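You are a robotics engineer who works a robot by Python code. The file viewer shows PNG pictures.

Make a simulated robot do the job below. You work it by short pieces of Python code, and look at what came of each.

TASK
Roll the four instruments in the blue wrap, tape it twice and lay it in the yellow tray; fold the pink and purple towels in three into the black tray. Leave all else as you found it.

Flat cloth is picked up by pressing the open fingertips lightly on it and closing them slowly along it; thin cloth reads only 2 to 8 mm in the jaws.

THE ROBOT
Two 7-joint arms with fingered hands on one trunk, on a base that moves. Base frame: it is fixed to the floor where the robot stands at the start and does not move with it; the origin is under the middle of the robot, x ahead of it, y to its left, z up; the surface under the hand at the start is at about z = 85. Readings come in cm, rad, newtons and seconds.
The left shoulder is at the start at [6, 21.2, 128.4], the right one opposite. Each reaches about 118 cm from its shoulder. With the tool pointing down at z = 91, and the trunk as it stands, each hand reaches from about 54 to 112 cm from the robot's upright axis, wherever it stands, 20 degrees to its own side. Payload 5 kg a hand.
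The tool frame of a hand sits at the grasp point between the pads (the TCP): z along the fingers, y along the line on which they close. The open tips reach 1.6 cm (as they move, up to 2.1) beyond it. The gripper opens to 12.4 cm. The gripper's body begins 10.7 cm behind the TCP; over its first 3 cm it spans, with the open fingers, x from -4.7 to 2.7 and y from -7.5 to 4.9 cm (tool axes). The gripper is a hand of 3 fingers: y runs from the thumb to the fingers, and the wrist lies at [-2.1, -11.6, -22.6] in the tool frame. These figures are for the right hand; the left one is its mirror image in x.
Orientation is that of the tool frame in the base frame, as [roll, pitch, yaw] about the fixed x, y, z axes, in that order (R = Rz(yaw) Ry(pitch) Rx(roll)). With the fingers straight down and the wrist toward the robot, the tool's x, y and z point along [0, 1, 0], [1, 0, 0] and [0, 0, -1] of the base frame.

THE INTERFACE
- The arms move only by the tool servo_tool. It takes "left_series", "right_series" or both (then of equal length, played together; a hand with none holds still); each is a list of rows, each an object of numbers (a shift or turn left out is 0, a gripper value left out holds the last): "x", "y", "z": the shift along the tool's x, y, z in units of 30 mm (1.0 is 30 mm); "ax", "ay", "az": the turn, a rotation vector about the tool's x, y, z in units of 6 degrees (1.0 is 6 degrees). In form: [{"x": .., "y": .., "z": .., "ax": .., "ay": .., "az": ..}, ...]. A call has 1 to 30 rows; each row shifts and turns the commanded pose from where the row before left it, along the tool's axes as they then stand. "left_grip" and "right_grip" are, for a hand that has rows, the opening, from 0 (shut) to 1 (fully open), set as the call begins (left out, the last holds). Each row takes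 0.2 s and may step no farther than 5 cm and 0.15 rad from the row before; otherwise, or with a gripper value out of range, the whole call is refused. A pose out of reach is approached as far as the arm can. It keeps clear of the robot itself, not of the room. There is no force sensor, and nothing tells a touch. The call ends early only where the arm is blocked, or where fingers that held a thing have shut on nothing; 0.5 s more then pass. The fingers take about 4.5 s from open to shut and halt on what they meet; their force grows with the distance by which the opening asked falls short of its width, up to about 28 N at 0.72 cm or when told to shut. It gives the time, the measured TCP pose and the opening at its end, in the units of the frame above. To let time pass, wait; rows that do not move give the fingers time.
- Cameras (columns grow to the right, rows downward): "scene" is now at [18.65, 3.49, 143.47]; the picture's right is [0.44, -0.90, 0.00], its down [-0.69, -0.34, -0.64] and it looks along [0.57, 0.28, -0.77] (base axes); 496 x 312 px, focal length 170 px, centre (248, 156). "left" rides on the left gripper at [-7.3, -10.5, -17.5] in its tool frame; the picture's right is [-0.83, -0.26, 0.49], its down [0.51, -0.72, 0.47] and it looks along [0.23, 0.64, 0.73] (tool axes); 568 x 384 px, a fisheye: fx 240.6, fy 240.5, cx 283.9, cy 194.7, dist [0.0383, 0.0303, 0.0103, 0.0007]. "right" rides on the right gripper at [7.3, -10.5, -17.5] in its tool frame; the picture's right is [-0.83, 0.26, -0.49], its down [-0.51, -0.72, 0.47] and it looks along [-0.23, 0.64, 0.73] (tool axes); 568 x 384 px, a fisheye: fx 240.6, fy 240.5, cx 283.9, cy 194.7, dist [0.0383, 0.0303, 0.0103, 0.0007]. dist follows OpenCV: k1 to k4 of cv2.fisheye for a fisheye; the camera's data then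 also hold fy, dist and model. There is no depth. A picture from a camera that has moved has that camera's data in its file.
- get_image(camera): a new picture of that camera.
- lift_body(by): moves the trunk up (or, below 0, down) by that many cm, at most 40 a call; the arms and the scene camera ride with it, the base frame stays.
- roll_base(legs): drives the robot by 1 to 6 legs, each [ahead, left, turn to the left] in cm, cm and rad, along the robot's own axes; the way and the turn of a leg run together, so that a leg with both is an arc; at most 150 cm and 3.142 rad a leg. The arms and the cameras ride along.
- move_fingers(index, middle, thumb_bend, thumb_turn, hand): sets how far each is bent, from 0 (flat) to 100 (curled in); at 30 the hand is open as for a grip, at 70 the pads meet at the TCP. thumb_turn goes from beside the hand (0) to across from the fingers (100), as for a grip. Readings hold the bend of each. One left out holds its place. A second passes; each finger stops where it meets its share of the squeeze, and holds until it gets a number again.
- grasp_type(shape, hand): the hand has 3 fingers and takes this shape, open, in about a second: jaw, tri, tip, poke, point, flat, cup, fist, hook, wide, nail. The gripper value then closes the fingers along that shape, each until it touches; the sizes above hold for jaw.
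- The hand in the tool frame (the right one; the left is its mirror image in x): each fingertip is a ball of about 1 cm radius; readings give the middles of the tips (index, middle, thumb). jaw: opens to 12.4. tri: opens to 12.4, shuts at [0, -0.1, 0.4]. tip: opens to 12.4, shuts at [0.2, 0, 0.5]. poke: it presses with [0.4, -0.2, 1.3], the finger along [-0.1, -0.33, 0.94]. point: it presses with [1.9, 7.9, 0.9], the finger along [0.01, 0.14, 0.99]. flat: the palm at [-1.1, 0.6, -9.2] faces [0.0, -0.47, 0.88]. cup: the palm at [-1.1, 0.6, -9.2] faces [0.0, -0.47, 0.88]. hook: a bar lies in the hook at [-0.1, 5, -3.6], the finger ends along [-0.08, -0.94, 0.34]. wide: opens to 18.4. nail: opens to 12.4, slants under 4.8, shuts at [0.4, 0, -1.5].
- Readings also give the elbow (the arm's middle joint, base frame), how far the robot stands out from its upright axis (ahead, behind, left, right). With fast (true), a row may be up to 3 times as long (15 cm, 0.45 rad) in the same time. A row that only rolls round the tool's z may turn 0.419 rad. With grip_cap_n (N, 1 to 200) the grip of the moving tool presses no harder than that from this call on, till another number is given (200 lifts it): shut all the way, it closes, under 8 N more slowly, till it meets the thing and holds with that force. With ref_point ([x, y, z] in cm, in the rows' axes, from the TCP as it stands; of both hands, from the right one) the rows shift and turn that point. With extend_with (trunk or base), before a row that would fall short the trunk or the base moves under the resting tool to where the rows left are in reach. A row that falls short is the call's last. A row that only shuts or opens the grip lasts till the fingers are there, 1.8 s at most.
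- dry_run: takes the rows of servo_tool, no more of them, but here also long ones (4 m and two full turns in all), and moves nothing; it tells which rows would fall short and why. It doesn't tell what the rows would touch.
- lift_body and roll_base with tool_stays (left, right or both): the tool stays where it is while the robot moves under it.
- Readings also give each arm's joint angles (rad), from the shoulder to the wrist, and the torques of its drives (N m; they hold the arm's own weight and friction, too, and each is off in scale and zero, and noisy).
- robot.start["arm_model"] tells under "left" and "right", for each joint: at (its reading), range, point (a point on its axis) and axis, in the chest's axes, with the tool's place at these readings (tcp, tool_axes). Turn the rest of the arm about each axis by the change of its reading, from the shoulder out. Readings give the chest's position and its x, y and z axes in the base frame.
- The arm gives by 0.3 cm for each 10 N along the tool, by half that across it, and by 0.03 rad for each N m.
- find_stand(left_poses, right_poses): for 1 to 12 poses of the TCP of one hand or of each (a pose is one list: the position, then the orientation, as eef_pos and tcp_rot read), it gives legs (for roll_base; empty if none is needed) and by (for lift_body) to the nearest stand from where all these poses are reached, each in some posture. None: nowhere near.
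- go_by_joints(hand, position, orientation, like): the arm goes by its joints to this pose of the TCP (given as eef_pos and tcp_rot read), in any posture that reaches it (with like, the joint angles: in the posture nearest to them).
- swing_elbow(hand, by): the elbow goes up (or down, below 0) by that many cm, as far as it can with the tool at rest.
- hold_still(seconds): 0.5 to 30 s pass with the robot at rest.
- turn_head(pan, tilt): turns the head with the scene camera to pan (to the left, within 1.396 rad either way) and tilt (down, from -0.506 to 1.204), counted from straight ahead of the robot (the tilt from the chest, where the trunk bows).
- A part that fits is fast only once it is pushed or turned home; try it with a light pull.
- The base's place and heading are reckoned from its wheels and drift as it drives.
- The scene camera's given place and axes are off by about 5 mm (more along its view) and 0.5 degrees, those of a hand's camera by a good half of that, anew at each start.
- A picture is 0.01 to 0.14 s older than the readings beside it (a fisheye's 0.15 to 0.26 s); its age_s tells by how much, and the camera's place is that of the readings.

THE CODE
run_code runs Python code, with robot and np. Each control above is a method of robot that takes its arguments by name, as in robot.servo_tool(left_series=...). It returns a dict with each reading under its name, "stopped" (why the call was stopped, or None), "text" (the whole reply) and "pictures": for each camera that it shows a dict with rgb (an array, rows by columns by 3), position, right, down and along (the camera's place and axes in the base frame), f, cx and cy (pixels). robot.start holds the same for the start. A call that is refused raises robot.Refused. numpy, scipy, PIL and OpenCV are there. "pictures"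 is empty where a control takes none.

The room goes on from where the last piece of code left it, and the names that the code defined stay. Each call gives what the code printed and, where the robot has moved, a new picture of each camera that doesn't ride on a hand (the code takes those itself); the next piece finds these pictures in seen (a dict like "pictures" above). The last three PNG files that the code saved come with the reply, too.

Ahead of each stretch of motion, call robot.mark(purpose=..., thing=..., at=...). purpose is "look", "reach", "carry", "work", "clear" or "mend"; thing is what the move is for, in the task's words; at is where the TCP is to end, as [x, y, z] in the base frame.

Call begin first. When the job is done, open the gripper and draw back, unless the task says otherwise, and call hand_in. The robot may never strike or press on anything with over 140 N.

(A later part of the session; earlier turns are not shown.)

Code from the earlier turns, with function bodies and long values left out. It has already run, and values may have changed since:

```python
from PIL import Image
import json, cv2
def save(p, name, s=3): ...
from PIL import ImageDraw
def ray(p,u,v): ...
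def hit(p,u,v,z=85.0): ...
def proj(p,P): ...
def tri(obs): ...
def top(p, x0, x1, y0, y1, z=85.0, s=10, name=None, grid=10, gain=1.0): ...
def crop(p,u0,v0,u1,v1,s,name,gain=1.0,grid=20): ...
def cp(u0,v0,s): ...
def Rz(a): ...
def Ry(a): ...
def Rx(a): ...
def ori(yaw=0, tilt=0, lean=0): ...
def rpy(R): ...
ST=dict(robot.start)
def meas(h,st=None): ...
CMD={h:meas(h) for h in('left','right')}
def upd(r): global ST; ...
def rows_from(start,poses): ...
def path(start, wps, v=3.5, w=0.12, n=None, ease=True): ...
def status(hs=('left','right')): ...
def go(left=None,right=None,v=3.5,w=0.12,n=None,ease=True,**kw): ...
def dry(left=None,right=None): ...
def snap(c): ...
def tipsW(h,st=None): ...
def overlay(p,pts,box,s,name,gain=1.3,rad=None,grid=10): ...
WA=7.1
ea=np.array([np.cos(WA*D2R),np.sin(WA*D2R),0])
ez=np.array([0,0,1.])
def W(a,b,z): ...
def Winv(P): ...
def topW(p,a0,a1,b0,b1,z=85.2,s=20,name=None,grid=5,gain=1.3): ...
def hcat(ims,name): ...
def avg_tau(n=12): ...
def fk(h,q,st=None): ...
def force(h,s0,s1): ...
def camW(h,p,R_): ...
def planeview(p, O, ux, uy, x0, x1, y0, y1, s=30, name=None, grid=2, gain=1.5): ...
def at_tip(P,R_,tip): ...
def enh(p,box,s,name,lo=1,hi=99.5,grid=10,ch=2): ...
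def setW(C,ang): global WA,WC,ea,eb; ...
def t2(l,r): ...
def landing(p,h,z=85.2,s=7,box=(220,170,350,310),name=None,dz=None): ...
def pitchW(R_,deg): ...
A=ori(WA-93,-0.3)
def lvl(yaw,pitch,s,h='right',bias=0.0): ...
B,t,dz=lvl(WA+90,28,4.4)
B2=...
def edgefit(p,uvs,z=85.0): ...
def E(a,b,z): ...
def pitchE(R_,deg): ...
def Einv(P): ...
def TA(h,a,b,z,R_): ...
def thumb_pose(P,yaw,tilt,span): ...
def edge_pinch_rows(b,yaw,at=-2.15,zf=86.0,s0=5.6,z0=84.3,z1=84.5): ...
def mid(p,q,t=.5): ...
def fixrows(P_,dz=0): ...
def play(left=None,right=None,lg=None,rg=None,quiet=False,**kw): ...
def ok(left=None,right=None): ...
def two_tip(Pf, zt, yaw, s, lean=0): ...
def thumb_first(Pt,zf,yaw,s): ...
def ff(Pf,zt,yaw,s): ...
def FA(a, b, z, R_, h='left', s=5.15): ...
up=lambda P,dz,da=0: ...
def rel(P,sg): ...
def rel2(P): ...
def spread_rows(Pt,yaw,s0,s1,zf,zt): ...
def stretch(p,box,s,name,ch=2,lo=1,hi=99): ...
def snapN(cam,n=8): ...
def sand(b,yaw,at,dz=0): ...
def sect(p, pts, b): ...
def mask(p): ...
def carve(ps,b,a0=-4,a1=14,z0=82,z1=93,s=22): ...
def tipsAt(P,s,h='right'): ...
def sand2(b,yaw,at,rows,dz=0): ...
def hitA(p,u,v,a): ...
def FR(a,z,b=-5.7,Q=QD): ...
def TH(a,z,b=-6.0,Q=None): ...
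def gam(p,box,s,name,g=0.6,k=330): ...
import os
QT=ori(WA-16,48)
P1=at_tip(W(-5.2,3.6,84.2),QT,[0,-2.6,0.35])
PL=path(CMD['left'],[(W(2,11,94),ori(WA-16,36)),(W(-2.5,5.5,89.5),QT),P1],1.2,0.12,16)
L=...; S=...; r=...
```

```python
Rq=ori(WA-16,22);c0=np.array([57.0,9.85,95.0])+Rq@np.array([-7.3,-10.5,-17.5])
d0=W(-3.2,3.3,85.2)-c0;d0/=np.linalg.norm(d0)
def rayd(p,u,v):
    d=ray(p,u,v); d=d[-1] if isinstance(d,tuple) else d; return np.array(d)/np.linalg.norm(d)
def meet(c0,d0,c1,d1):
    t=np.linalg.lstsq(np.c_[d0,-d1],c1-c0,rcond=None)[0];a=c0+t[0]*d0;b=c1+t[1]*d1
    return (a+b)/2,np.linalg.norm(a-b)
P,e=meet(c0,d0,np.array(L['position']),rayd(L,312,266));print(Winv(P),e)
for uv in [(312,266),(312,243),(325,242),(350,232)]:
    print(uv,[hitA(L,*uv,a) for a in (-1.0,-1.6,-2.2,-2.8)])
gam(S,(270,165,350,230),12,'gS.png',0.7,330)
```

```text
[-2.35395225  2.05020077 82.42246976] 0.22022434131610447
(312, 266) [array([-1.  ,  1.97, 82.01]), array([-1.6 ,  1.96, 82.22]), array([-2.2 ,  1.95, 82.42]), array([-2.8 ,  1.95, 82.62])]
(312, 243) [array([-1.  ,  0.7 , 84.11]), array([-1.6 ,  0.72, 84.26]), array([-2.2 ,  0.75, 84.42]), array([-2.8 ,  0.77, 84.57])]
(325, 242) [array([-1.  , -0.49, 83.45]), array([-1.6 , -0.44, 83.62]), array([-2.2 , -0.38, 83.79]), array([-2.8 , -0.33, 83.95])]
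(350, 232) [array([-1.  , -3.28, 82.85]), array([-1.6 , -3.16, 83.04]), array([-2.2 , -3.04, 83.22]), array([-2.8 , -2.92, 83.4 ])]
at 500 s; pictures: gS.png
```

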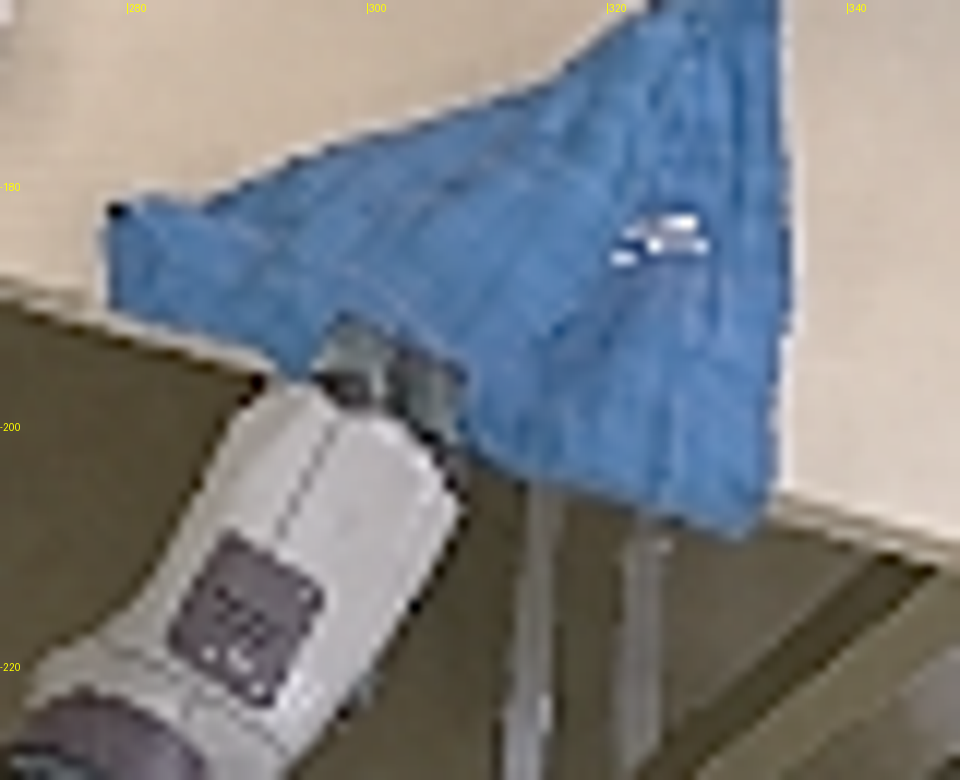

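```python
def TT(a,b,z,tilt,s,yaw=WA-16): return at_tip(W(a,b,z),ori(yaw,tilt),[0,-s/2-0.15,0.3])
sA=8.6
pre=path(CMD['left'],[TT(-5.6,3.2,83.0,52,6.5),TT(-4.7,2.9,81.0,54,sA),TT(-1.75,2.3,80.9,54,sA)],0.8,0.12,12)
ss=[8.3,7.75,7.2,6.65,6.1,5.55,5.0,4.45,3.9,3.35,2.8,2.3,2.1,2.1]
tt=np.linspace(0,1,len(ss))
aa=np.interp(ss[::-1],[2.1,3.3,4.5,6.4,8.3],[-2.9,-2.9,-2.75,-2.25,-1.8])[::-1]
zz=np.interp(ss[::-1],[2.1,3.3,4.5,6.4,8.3],[84.35,84.2,83.7,82.5,81.1])[::-1]
cl=[TT(a,2.3+0.4*t,z,54-2*t,s) for a,z,s,t in zip(aa,zz,ss,tt)]
for P_,s in zip(cl[::3],ss[::3]): print(s,Winv(P_[0]+P_[1]@np.array([-0.15,s/2-0.15,0.55])).round(1))
if ok(pre+cl,None):
    robot.mark(purpose='mend',thing='blue wrap',at=list(map(float,cl[-1][0])))
    r=play(pre,None,lg=(sA-2.1)/12.3)
    print([Winv(t).round(2) for t in tipsW('left')])
    L=snapN('left',3);gam(L,(200,130,440,340),4,'gL.png',0.8,330)
```

```text
8.3 [ 3.   0.8 87.7]
6.65 [ 1.8  1.1 87.5]
5.0 [ 0.4  1.5 87.2]
3.35 [-0.8  1.8 86.7]
2.1 [-1.5  2.1 85.9]
left t 503.1 pos [51.62 -4.37 84.6 ] err [ 0.04 -0.08 -0.08] rot err [ 0.5  0.  -0.2] w 6.25 tips [[0.07, 4.19, 0.51], [1.28, -0.36, -5.66], [-0.01, -4.32, 0.32]] 
   q [0.874, 0.534, -1.841, 1.925, -1.014, -1.529, 1.854] tau [24.24, 1.27, 9.84, 9.78, -1.67, -0.54, 0.25] elbow [28.69, 42.5, 104.12] bend [48.0, 93.0, 52.0, 100.0]
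[array([ 3.34,  0.81, 87.69]), array([-3.69,  4.1 , 87.65]), array([-1.63,  2.22, 80.92])]
at 503 s; pictures: scene, gL.png
```

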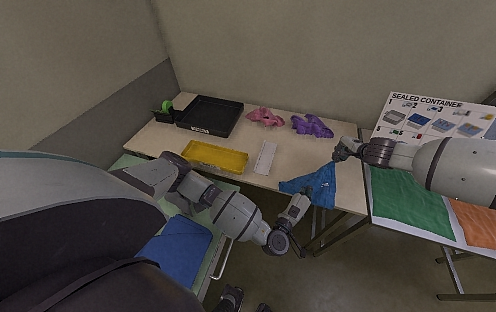

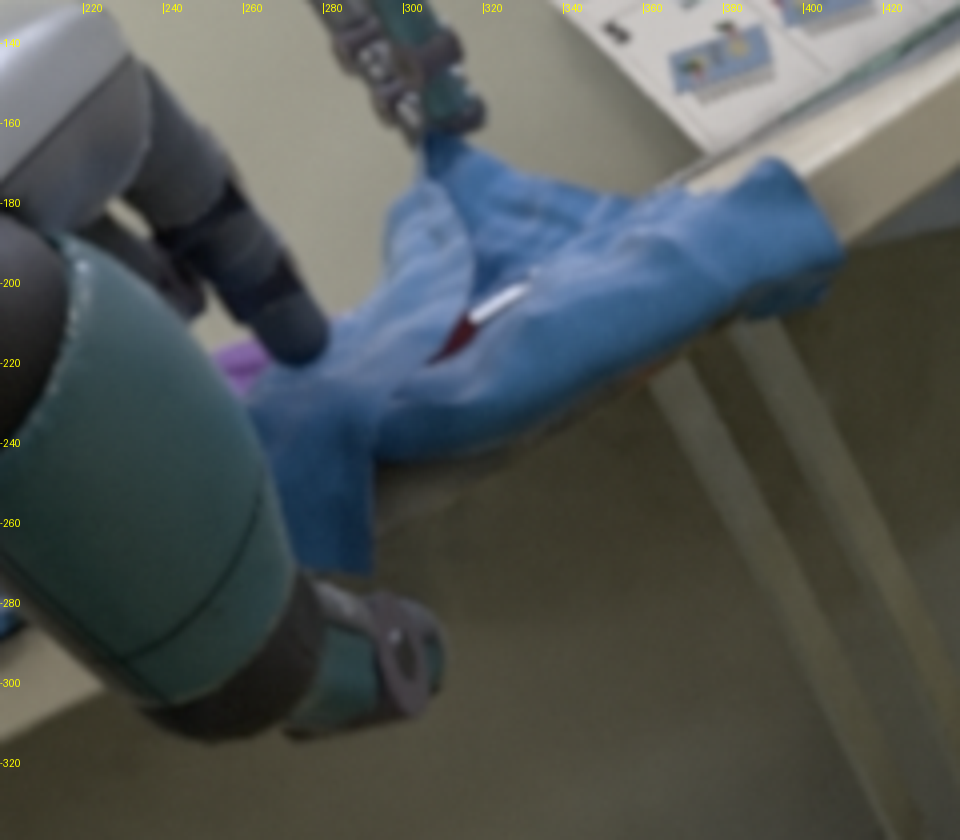

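```python
r=play(cl,None,lg=0)
print([Winv(t).round(2) for t in tipsW('left')])
L=snapN('left',3);gam(L,(200,130,440,340),4,'gL.png',0.8,330)
```

```text
left t 506.4 pos [48.51 -3.92 85.45] err [-0.02 -0.1  -0.03] rot err [ 0.4 -0.2 -0.2] w 0.0 tips [[-0.36, 0.8, 0.58], [1.28, -0.36, -5.66], [0.04, -0.98, 0.53]] 
   q [0.855, 0.557, -1.85, 2.002, -1.011, -1.56, 1.81] tau [22.21, 3.38, 9.67, 10.43, -1.74, -0.48, 0.27] elbow [27.71, 43.51, 103.9] bend [66.0, 93.0, 70.0, 100.0]
[array([-1.64,  1.86, 85.72]), array([-6.6 ,  4.98, 88.65]), array([-2.61,  2.57, 84.35])]
at 507 s; pictures: scene, gL.png
```

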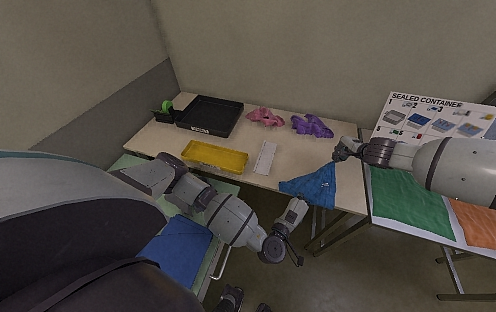

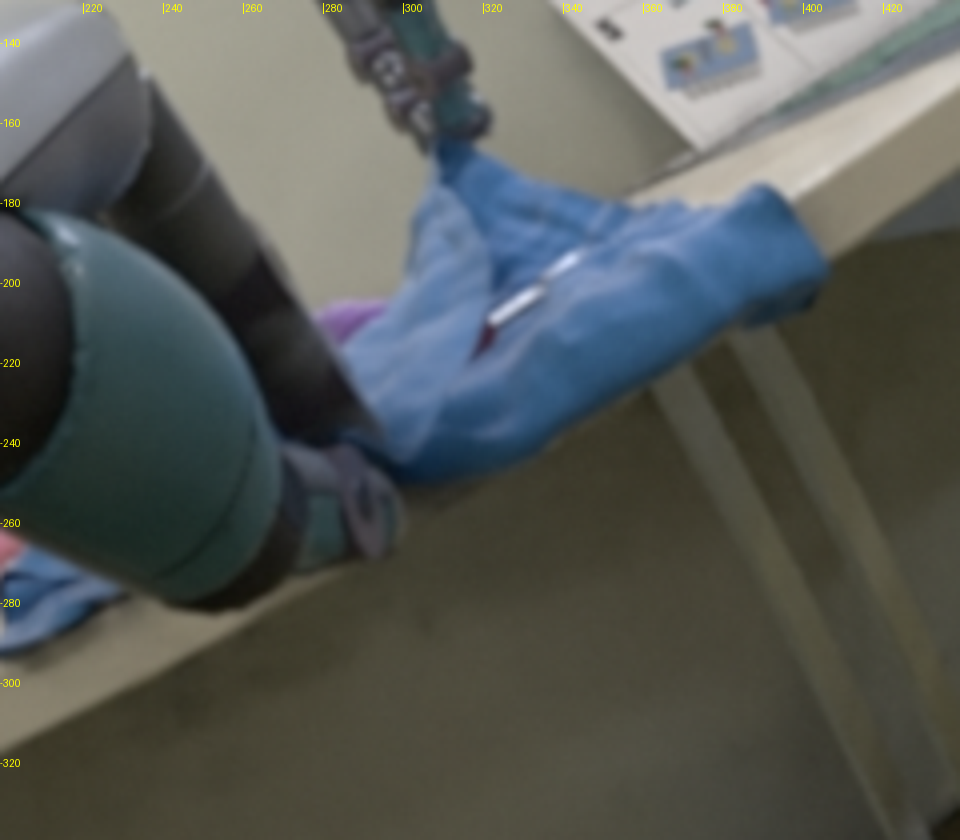

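```python
pl,Ql=CMD['left'];p,Q=CMD['right']
wL=[(pl+ez*2.0+ea*0.2,Ql),(W(1.5,4.5,92.5),ori(WA-16,40)),(W(8,8.5,95.5),ori(WA-16,28))]
wR=[(W(18.1,-8.7,93.3),Q),(W(18.5,-9.2,92.6),Q),(W(19.3,-9.8,91.5),Q)]
N=12
PL=path(CMD['left'],wL,1,0.12,N);PR=path(CMD['right'],wR,1,0.12,N)
if ok(PL,PR):
    robot.mark(purpose='mend',thing='blue wrap',at=list(map(float,wL[-1][0])))
    r=play(PL,PR)
L=snapN('left',3); R=snapN('right',3); S=snapN('scene',4)
gam(R,(0,110,400,384),3,'gR.png',0.8,300)
gam(L,(240,90,568,384),3,'gL.png',0.8,300)
topW(S,-6,26,-18,18,85.3,28,'tS.png',2,1.7)
```

```text
left t 513.4 pos [57.88  3.46 95.51] err [-0.08 -0.13  0.01] rot err [ 0.2 -0.1 -0.2] w 0.0 tips [[-0.29, 0.68, 0.62], [1.32, -0.27, -7.14], [0.1, -0.98, 0.37]] 
   q [1.127, 0.764, -1.616, 2.227, -0.201, -1.351, 1.564] tau [27.68, 5.5, 15.09, 8.79, -1.56, -0.08, 0.39] elbow [31.59, 51.69, 116.11] bend [66.0, 100.0, 70.0, 100.0]
right t 513.4 pos [ 71.86 -12.9   91.41] err [ 0.02 -0.06 -0.09] rot err [-0.1  0.3  0.2] w 0.0 tips [[0.91, 0.83, 0.52], [-1.48, 1.63, 0.42], [-0.16, -0.35, 0.28]] 
   q [1.7, 0.759, -2.079, 1.792, 0.548, -0.66, 1.454] tau [43.97, -0.11, 17.38, 1.54, -1.18, 0.43, 0.32] elbow [37.89, -51.9, 134.29] bend [69.0, 67.0, 70.0, 100.0]
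at 514 s; pictures: scene, gR.png, gL.png, tS.png
```

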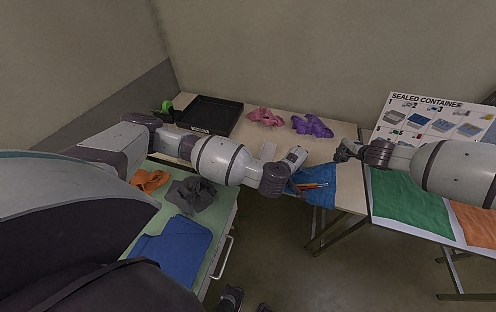

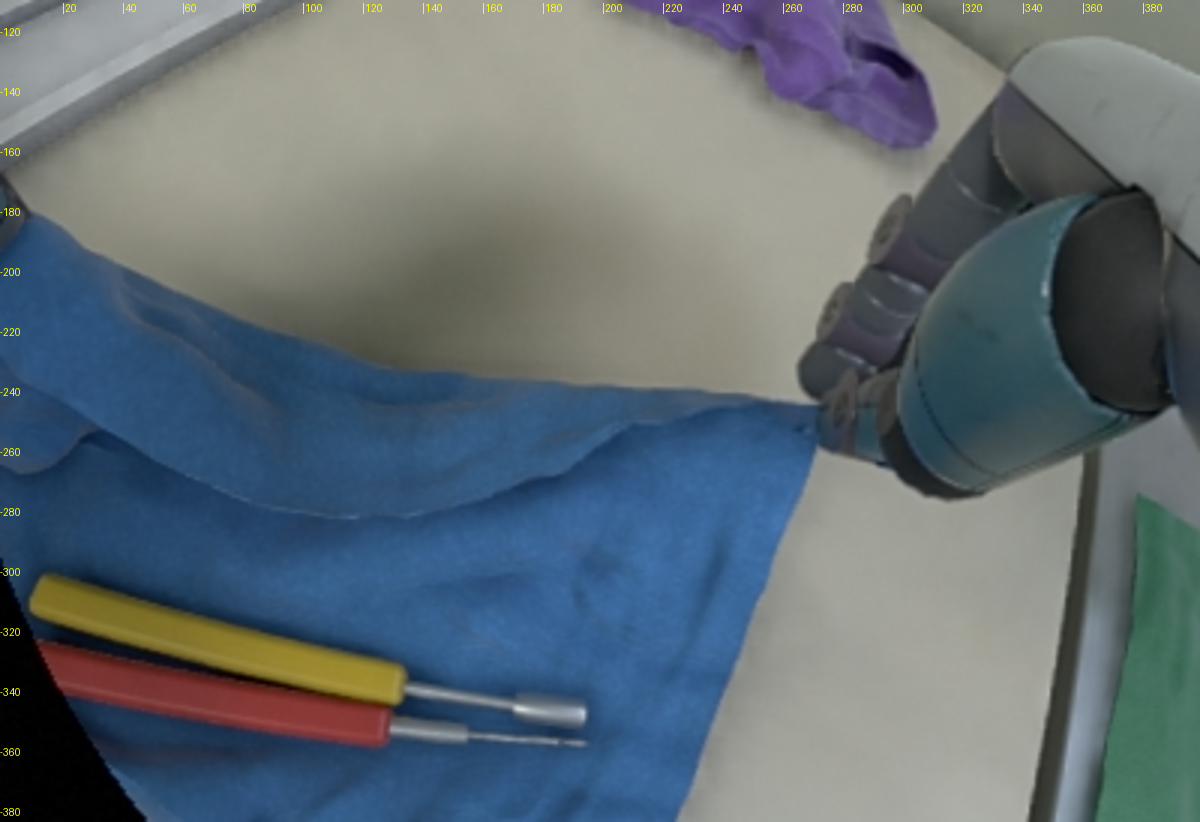

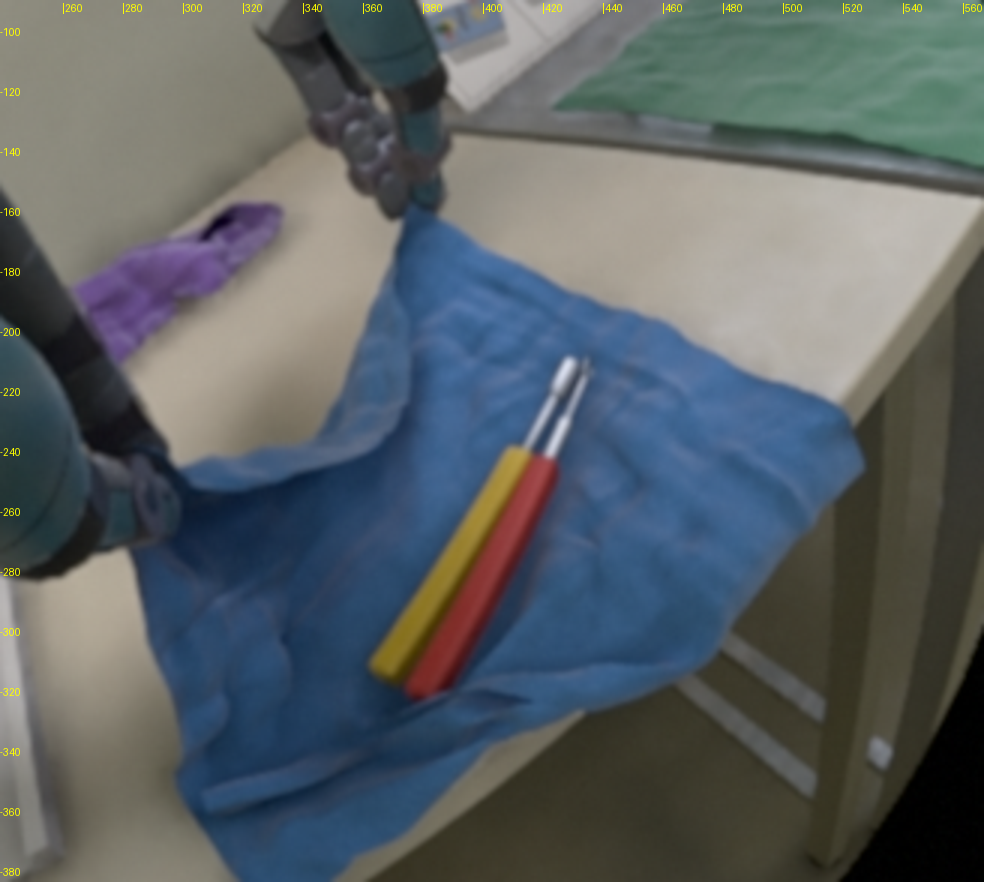

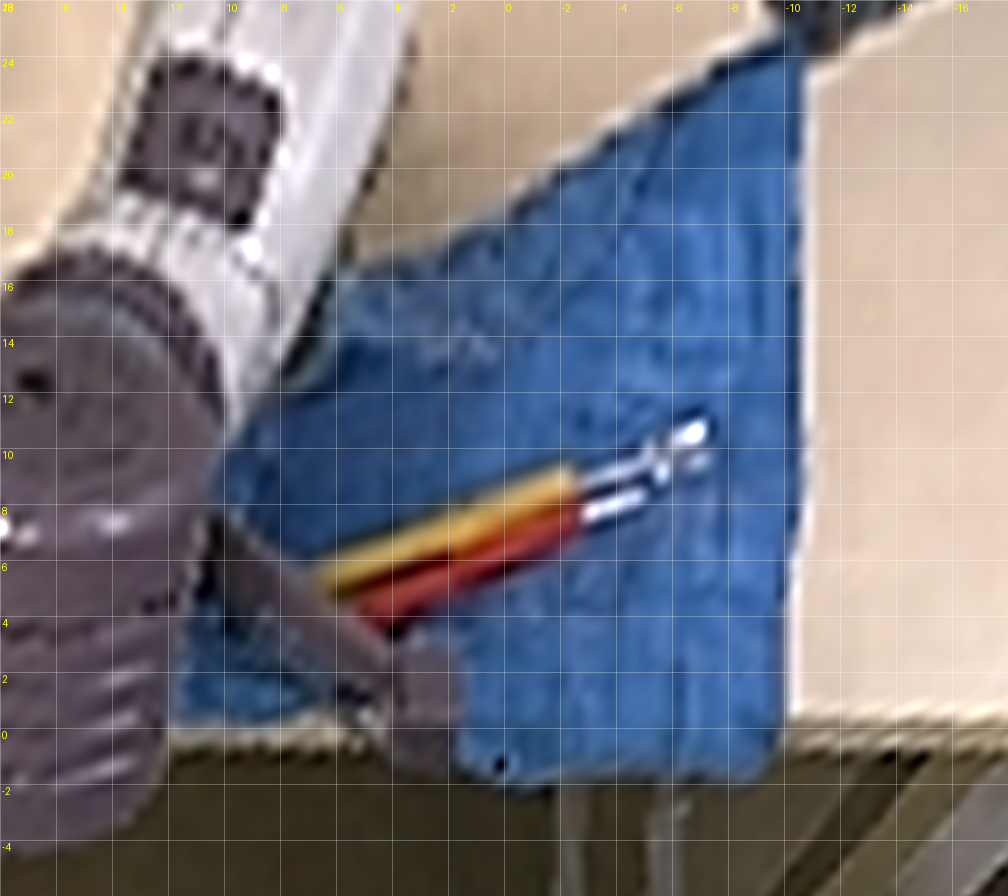

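```python
pl,Ql=CMD['left'];p,Q=CMD['right']
wL=[(W(14,12,93),ori(WA-16,15)),(W(19.5,13.6,89.5),ori(WA-16,3)),(W(26,13.6,88),ori(WA-16,-5))]
wR=[(W(20.3,-10.4,90.5),Q),(W(22.5,-10.8,89),pitchW(Q,-4)),(W(28.5,-10.8,88),pitchW(Q,-10))]
N=20
PL=path(CMD['left'],wL,1,0.12,N);PR=[]
# right follows the same timing as the left
tl=np.r_[0,np.cumsum([np.linalg.norm(b[0]-a[0]) for a,b in zip([CMD['left']]+wL[:-1],wL)])]
sl=np.r_[0,np.cumsum([np.linalg.norm(b[0]-a[0]) for a,b in zip([CMD['left']]+PL[:-1],PL)])][1:];sl*=tl[-1]/sl[-1]
WR=[CMD['right']]+wR
for s in sl:
    i=min(np.searchsorted(tl,s,side='right')-1,len(wR)-1);PR.append(mid(WR[i],WR[i+1],(s-tl[i])/(tl[i+1]-tl[i])))
if ok(PL,PR):
    robot.mark(purpose='mend',thing='blue wrap',at=list(map(float,wL[-1][0])))
    r=play(PL,PR)
L=snapN('left',3); R=snapN('right',3); S=snapN('scene',6)
gam(R,(0,110,400,384),3,'gR.png',0.8,300)
gam(L,(240,90,568,384),3,'gL.png',0.8,300)
topW(S,-6,32,-18,18,85.3,26,'tS.png',2,1.7)
```

```text
left t 518.6 pos [74.97 11.09 87.99] err [-0.03 -0.2  -0.01] rot err [-0.  -0.2 -0.1] w 0.0 tips [[-0.48, 0.77, 0.62], [1.32, -0.27, -7.14], [0.05, -1.16, 0.45]] 
   q [1.37, 0.66, -1.6, 1.587, 0.785, -0.99, 1.038] tau [40.51, 4.86, 19.45, 2.36, -0.72, 0.57, 0.25] elbow [38.6, 47.6, 123.01] bend [67.0, 100.0, 70.0, 100.0]
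right t 518.6 pos [ 81.1  -12.46  87.9 ] err [ 0.02  0.01 -0.1 ] rot err [-0.3  0.   0.3] w 0.0 tips [[0.91, 0.83, 0.52], [-1.48, 1.63, 0.42], [-0.16, -0.35, 0.28]] 
   q [1.698, 0.548, -2.117, 1.374, 1.168, -0.529, 0.96] tau [51.64, 0.08, 17.39, -3.48, -0.65, 0.74, 0.21] elbow [43.51, -43.51, 133.9] bend [69.0, 67.0, 70.0, 100.0]
at 519 s; pictures: scene, gR.png, gL.png, tS.png
```

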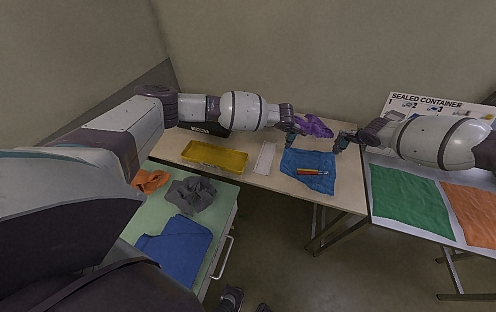

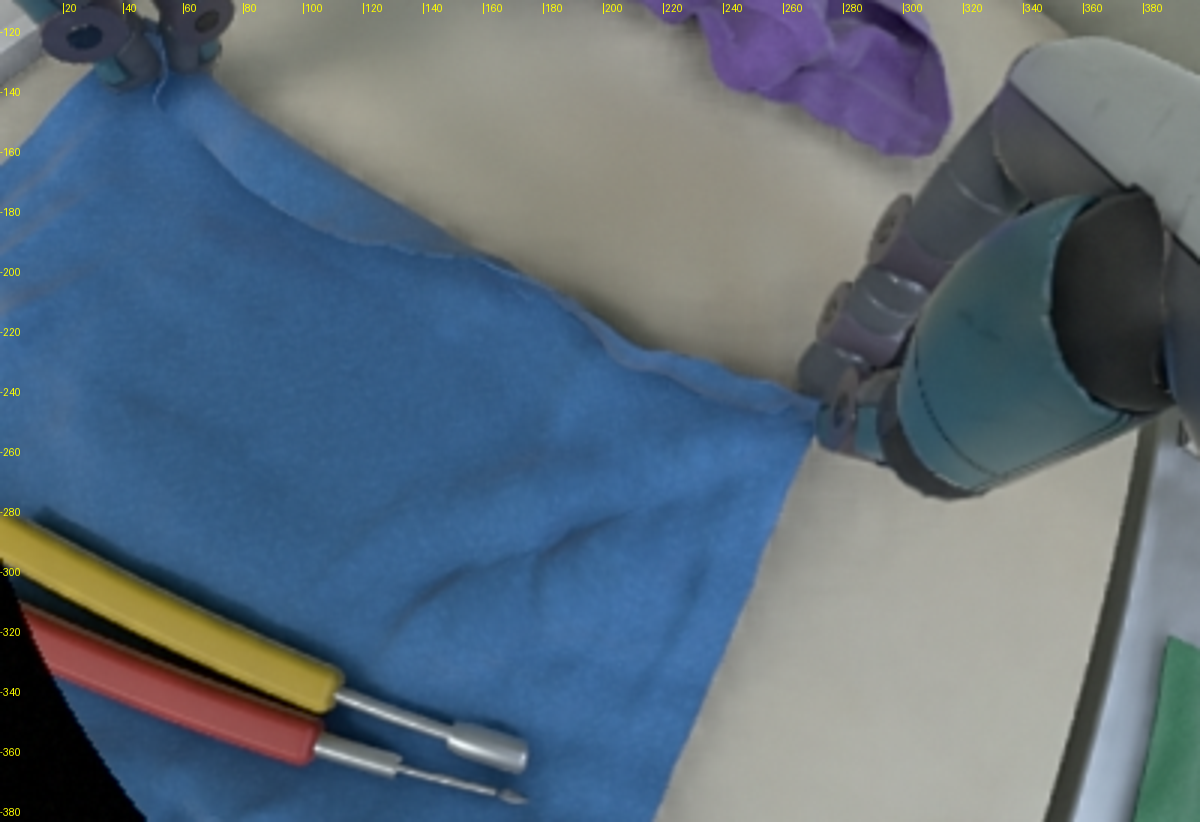

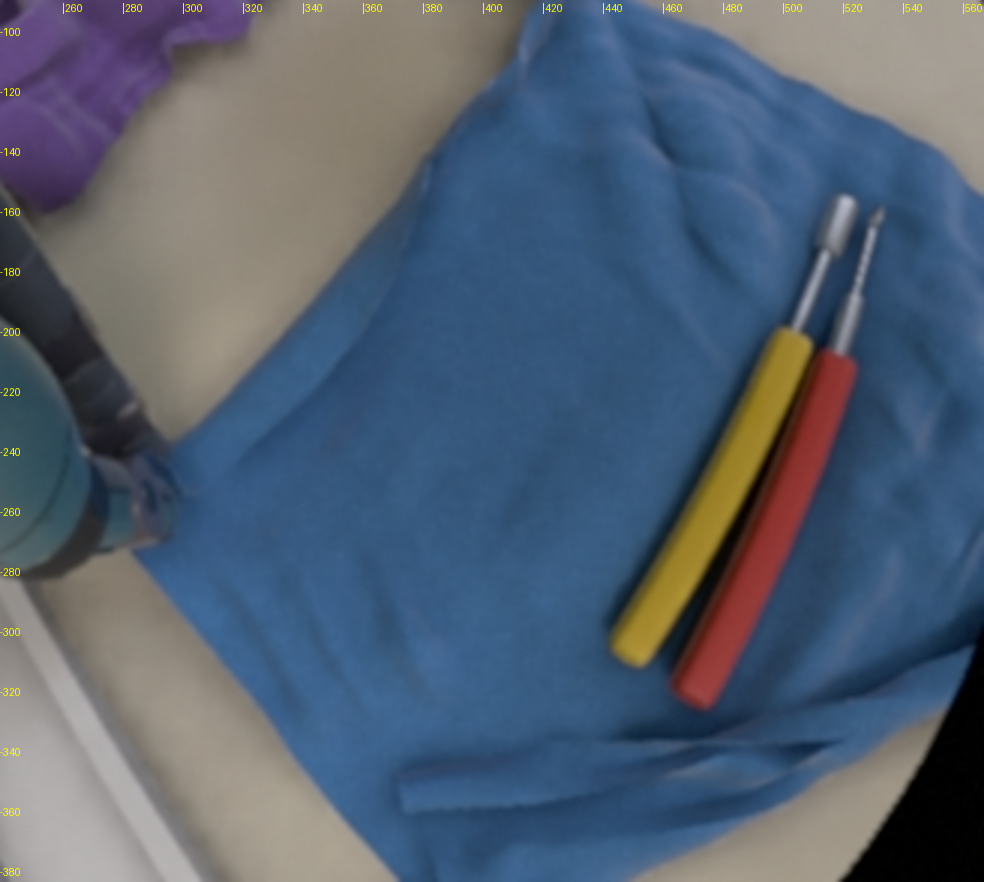

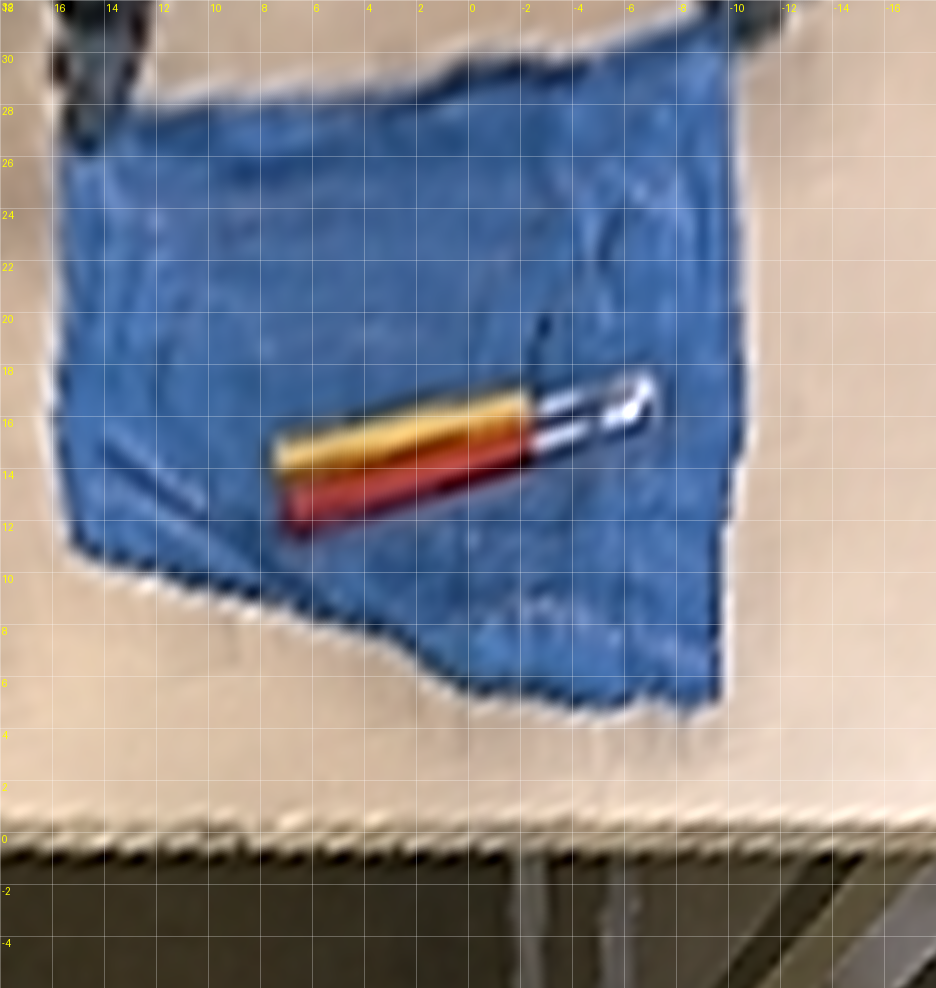

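```python
import json,glob
fs=glob.glob('pics/*.json');meta=[]
for f in fs:
    j=json.load(open(f));n=int(os.path.basename(f).split('_')[0]);meta.append((n,os.path.basename(f).split('_')[1][:-5],j))
meta.sort(key=lambda m:m[0]);print(len(meta),meta[-1])
sc=[m for m in meta if m[1]=='scene']
print([(m[0],np.round(m[2].get('position'),1).tolist()) for m in sc[-110:]][::3])
```

```text
920 (1194, 'scene', {'position': [11.09, 3.5, 153.17], 'right': [0.4429, -0.8965, 0.0002], 'down': [-0.6924, -0.3422, -0.6352], 'along': [0.5695, 0.2812, -0.7724], 'f': 169.9, 'cx': 248.0, 'cy': 156.0, 'age_s': 0.046})
[(548, [18.7, 3.5, 143.4]), (559, [18.7, 3.5, 143.4]), (580, [18.7, 3.5, 143.4]), (592, [18.6, 3.5, 143.4]), (604, [18.6, 3.5, 143.4]), (614, [18.7, 3.5, 143.4]), (621, [18.6, 3.5, 143.4]), (639, [18.6, 3.5, 143.4]), (694, [18.7, 3.5, 143.4]), (740, [18.7, 3.5, 143.4]), (849, [18.8, 3.5, 143.3]), (912, [18.7, 3.5, 143.4]), (915, [18.7, 3.5, 143.4]), (954, [18.7, 3.5, 143.3]), (969, [18.7, 3.5, 143.3]), (992, [18.7, 3.5, 143.3]), (995, [18.7, 3.5, 143.3]), (998, [18.7, 3.5, 143.3]), (1001, [18.7, 3.5, 143.3]), (1034, [18.7, 3.5, 143.3]), (1037, [18.7, 3.5, 143.3]), (1040, [18.7, 3.5, 143.3]), (1083, [18.7, 3.5, 143.3]), (1100, [18.7, 3.5, 143.4]), (1103, [18.7, 3.5, 143.4]), (1114, [18.7, 3.5, 143.3]), (1125, [18.7, 3.5, 143.3]), (1128, [18.7, 3.5, 143.3]), (1131, [18.7, 3.5, 143.3]), (1134, [18.7, 3.5, 143.3]), (1143, [18.8, 3.5, 143.3]), (1153, [11.1, 3.5, 153.2]), (1161, [11.1, 3.5, 153.2]), (1176, [11.1, 3.5, 153.2]), (1179, [11.1, 3.5, 153.2]), (1190, [11.1, 3.5, 153.2]), (1193, [11.1, 3.5, 153.2])]
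at 519 s; pictures: none, as the robot has not moved
```

```python
def ld(n,c='scene'): return np.asarray(Image.open(f'pics/{n}_{c}.png').convert('RGB')).astype(np.float32)
ids=[m[0] for m in sc if abs(m[2]['position'][2]-143.35)<0.3]
def green(im): 
    b=im[216:223,231:246];return float((b[...,1]-b[...,0]).max())
print([(n,round(green(ld(n)))) for n in ids[-62:]])
```

```text
[(828, -2), (849, -2), (868, -3), (887, -2), (912, -2), (913, -3), (914, -2), (915, -2), (927, 8), (941, 10), (954, 9), (967, 8), (968, 9), (969, 10), (970, 7), (971, 7), (992, 10), (993, 10), (994, 10), (995, 10), (996, 8), (997, 8), (998, 10), (999, 9), (1000, 9), (1001, 9), (1016, -1), (1033, -1), (1034, -1), (1035, -1), (1036, -2), (1037, 1), (1038, -2), (1039, 0), (1040, -1), (1051, 2), (1063, 0), (1083, 6), (1091, 1), (1099, 1), (1100, 1), (1101, 1), (1102, 2), (1103, 0), (1112, 10), (1113, 8), (1114, 9), (1115, 9), (1116, 9), (1125, 9), (1126, 9), (1127, 8), (1128, 9), (1129, 10), (1130, 8), (1131, 10), (1132, 9), (1133, 10), (1134, 8), (1135, 9), (1136, 8), (1143, 9)]
at 519 s; pictures: none, as the robot has not moved
```

```python
A=np.median([ld(n) for n in ids if n<=915][-14:],0)
B=np.mean([ld(n) for n in ids if 1125<=n<=1143],0)
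B2=np.mean([ld(n) for n in ids if 967<=n<=1001],0)
def showdiff(A,B,name,box=(200,185,420,312),s=6):
    d=(B-A).mean(-1);d=d-cv2.GaussianBlur(d,(0,0),6)
    o=np.clip(128+d*14,0,255).astype(np.uint8)[box[1]:box[3],box[0]:box[2]]
    I=Image.fromarray(o).convert('RGB').resize(((box[2]-box[0])*s,(box[3]-box[1])*s),Image.BICUBIC);D=ImageDraw.Draw(I)
    for u in range((box[0]//20+1)*20,box[2],20):D.text(((u-box[0]+.5)*s,2),'|'+str(u),fill=(255,0,0))
    for v in range((box[1]//20+1)*20,box[3],20):D.text((0,(v-box[1]+.5)*s-5),'-'+str(v),fill=(255,0,0))
    I.save(name)
showdiff(A,B,'d1.png');showdiff(A,B2,'d2.png')
gam({'rgb':(B+B2)/2},(200,185,420,312),6,'gS.png',0.7,420)
```

```text
Traceback (most recent call last):
  File "code220", line 1, in <module>
    A=np.median([ld(n) for n in ids if n<=915][-14:],0)
                 ~~^^^
  File "code219", line 1, in ld
    def ld(n,c='scene'): return np.asarray(Image.open(f'pics/{n}_{c}.png').convert('RGB')).astype(np.float32)
                                           ~~~~~~~~~~^^^^^^^^^^^^^^^^^^^^^
FileNotFoundError: [Errno 2] No such file or directory: 'pics/0_scene.png'
at 519 s; pictures: none, as the robot has not moved
```

```python
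A=np.median([ld(n) for n in [n for n in ids if n<=915][-14:]],0)
B=np.mean([ld(n) for n in ids if 1125<=n<=1143],0)
B2=np.mean([ld(n) for n in ids if 967<=n<=1001],0)
def showdiff(A,B,name,box=(200,185,420,312),s=6):
    d=(B-A).mean(-1);d=d-cv2.GaussianBlur(d,(0,0),6)
    o=np.clip(128+d*14,0,255).astype(np.uint8)[box[1]:box[3],box[0]:box[2]]
    I=Image.fromarray(o).convert('RGB').resize(((box[2]-box[0])*s,(box[3]-box[1])*s),Image.BICUBIC);D=ImageDraw.Draw(I)
    for u in range((box[0]//20+1)*20,box[2],20):D.text(((u-box[0]+.5)*s,2),'|'+str(u),fill=(255,0,0))
    for v in range((box[1]//20+1)*20,box[3],20):D.text((0,(v-box[1]+.5)*s-5),'-'+str(v),fill=(255,0,0))
    I.save(name)
showdiff(A,B,'d1.png');showdiff(A,B2,'d2.png')
gam({'rgb':(B+B2)/2},(200,185,420,312),6,'gS.png',0.7,420)
```

```text
at 519 s; pictures: d1.png, d2.png, gS.png
```

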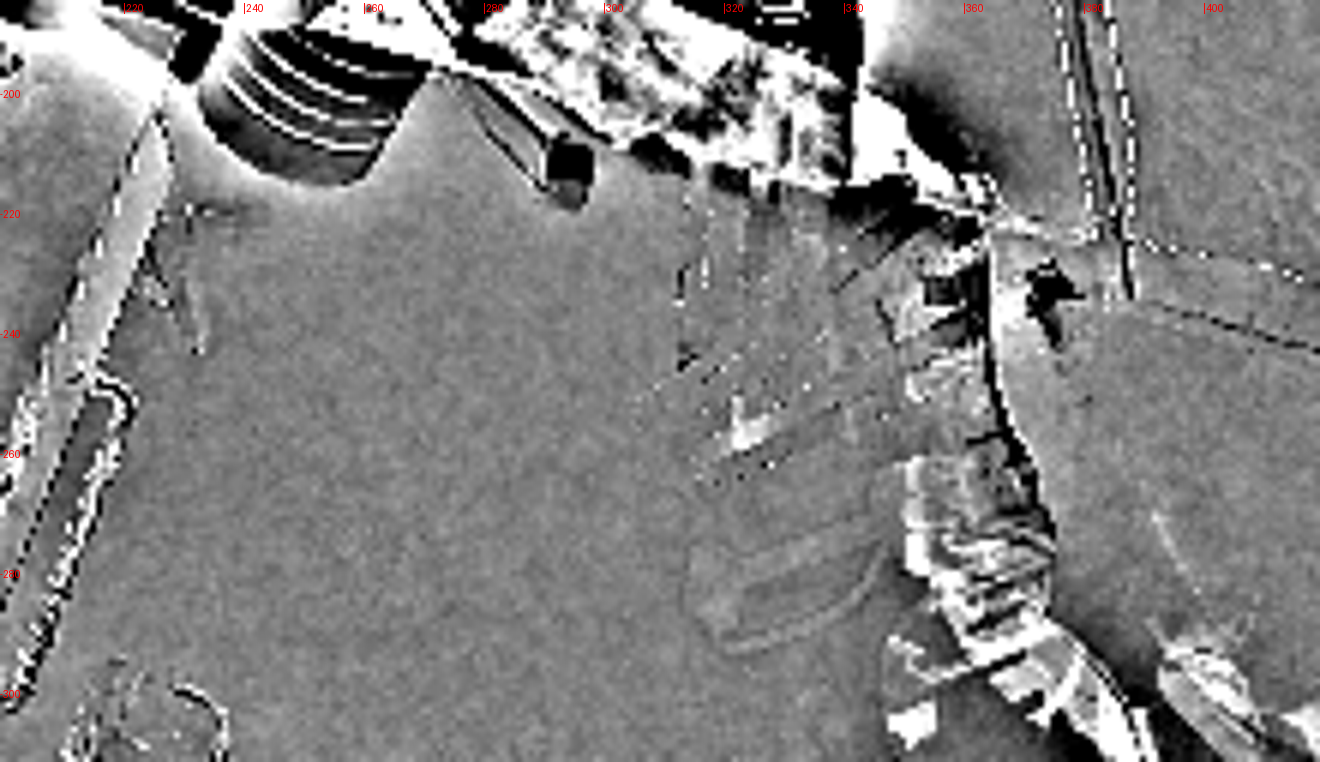

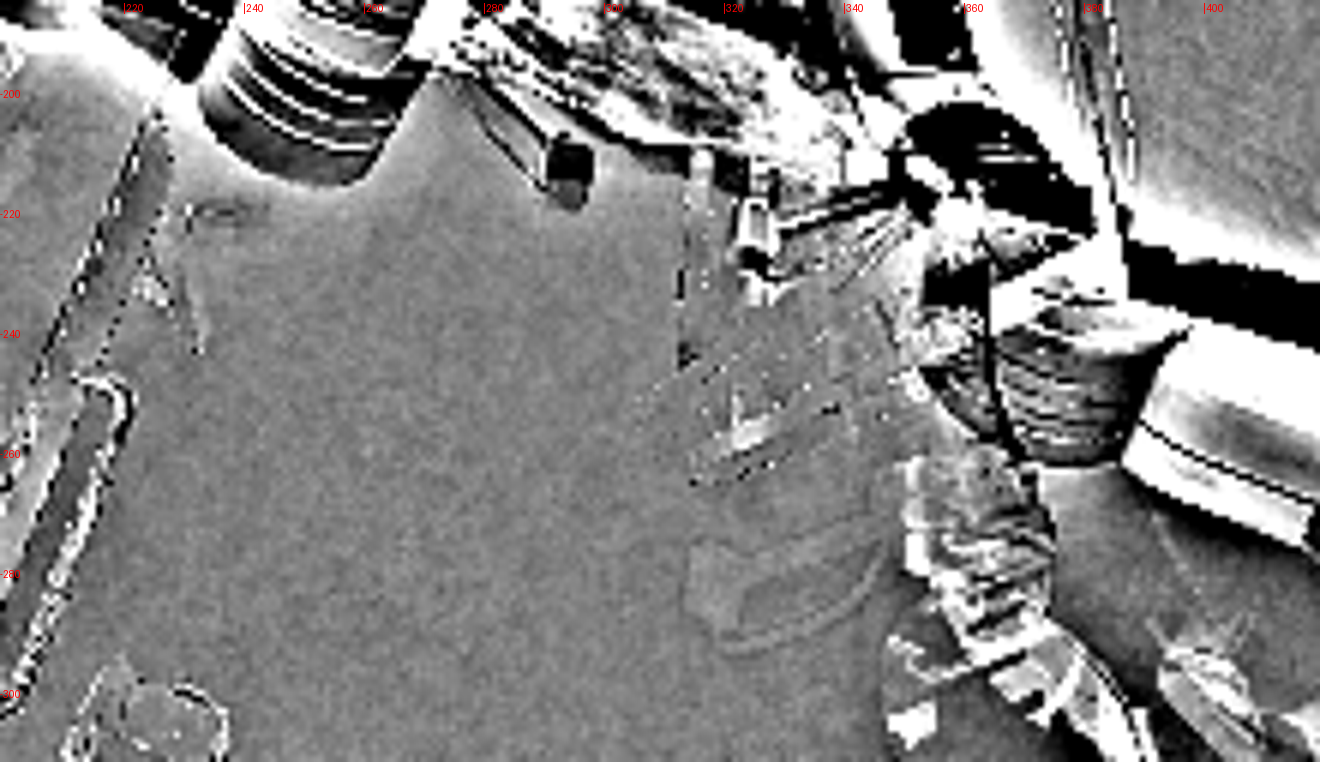

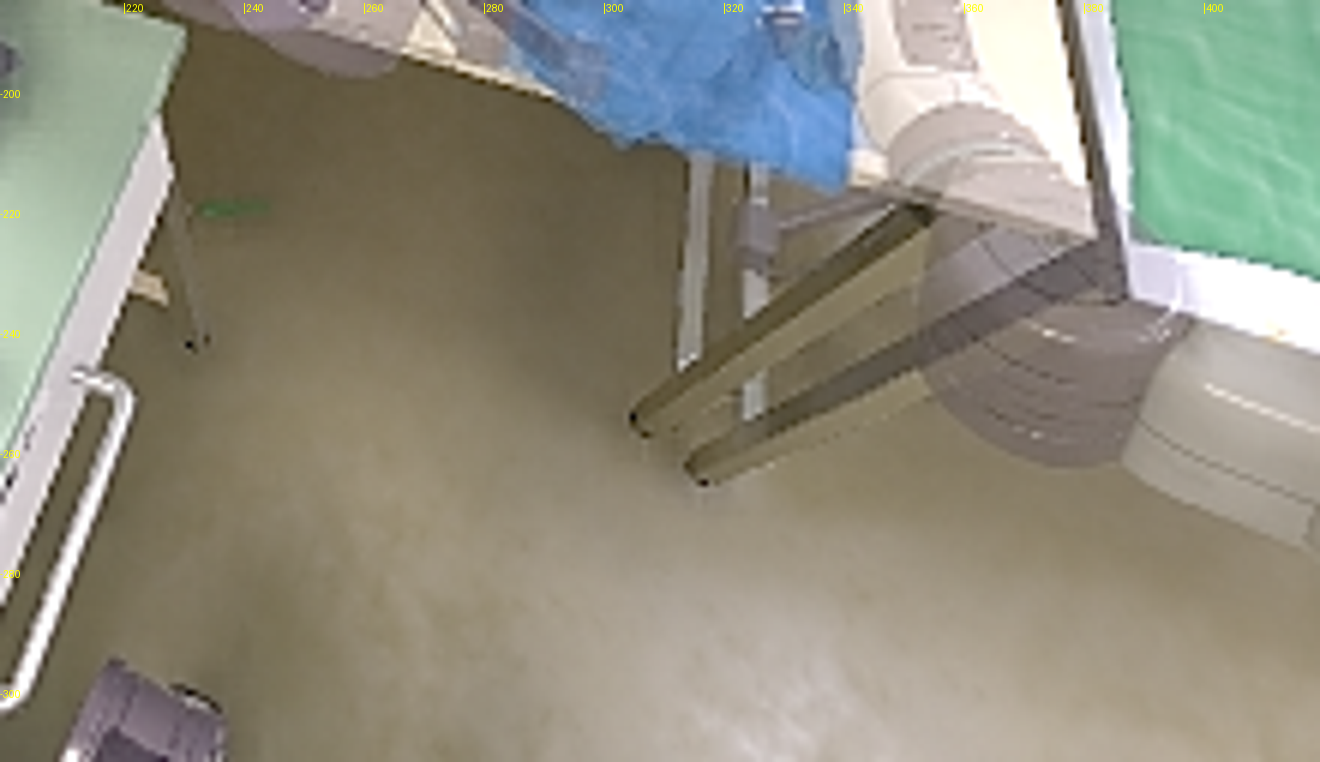

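```python
Sold=dict([m for m in sc if m[0]==1130][0][2]);Sold['rgb']=B
e1,e2=hit(Sold,392,270,0.3),hit(Sold,400,284,0.3);print(e1,e2,np.linalg.norm(e1-e2))
S=snapN('scene',24)
print(proj(S,e1),proj(S,e2))
def hp(p,box,s,name,k=14,sig=5):
    g=p['rgb'].astype(np.float32).mean(-1);d=g-cv2.GaussianBlur(g,(0,0),sig)
    o=np.clip(128+d*k,0,255).astype(np.uint8)[box[1]:box[3],box[0]:box[2]]
    I=Image.fromarray(o).convert('RGB').resize(((box[2]-box[0])*s,(box[3]-box[1])*s),Image.BICUBIC);D=ImageDraw.Draw(I)
    for u in range((box[0]//20+1)*20,box[2],20):D.text(((u-box[0]+.5)*s,2),'|'+str(u),fill=(255,0,0))
    for v in range((box[1]//20+1)*20,box[3],20):D.text((0,(v-box[1]+.5)*s-5),'-'+str(v),fill=(255,0,0))
    I.save(name)
hp(S,(200,180,496,312),5,'hS.png')
gam(S,(200,180,496,312),5,'gS.png',0.7,380)
gam(S,(265,135,350,205),14,'g0.png',0.8,300)
```

```text
[ 76.0143162  -80.99675312   0.3       ] [ 69.47924327 -85.50928703   0.3       ] 7.941671144521101
[383.19944037 260.90316875] [390.09021567 273.21251026]
at 519 s; pictures: hS.png, gS.png, g0.png
```

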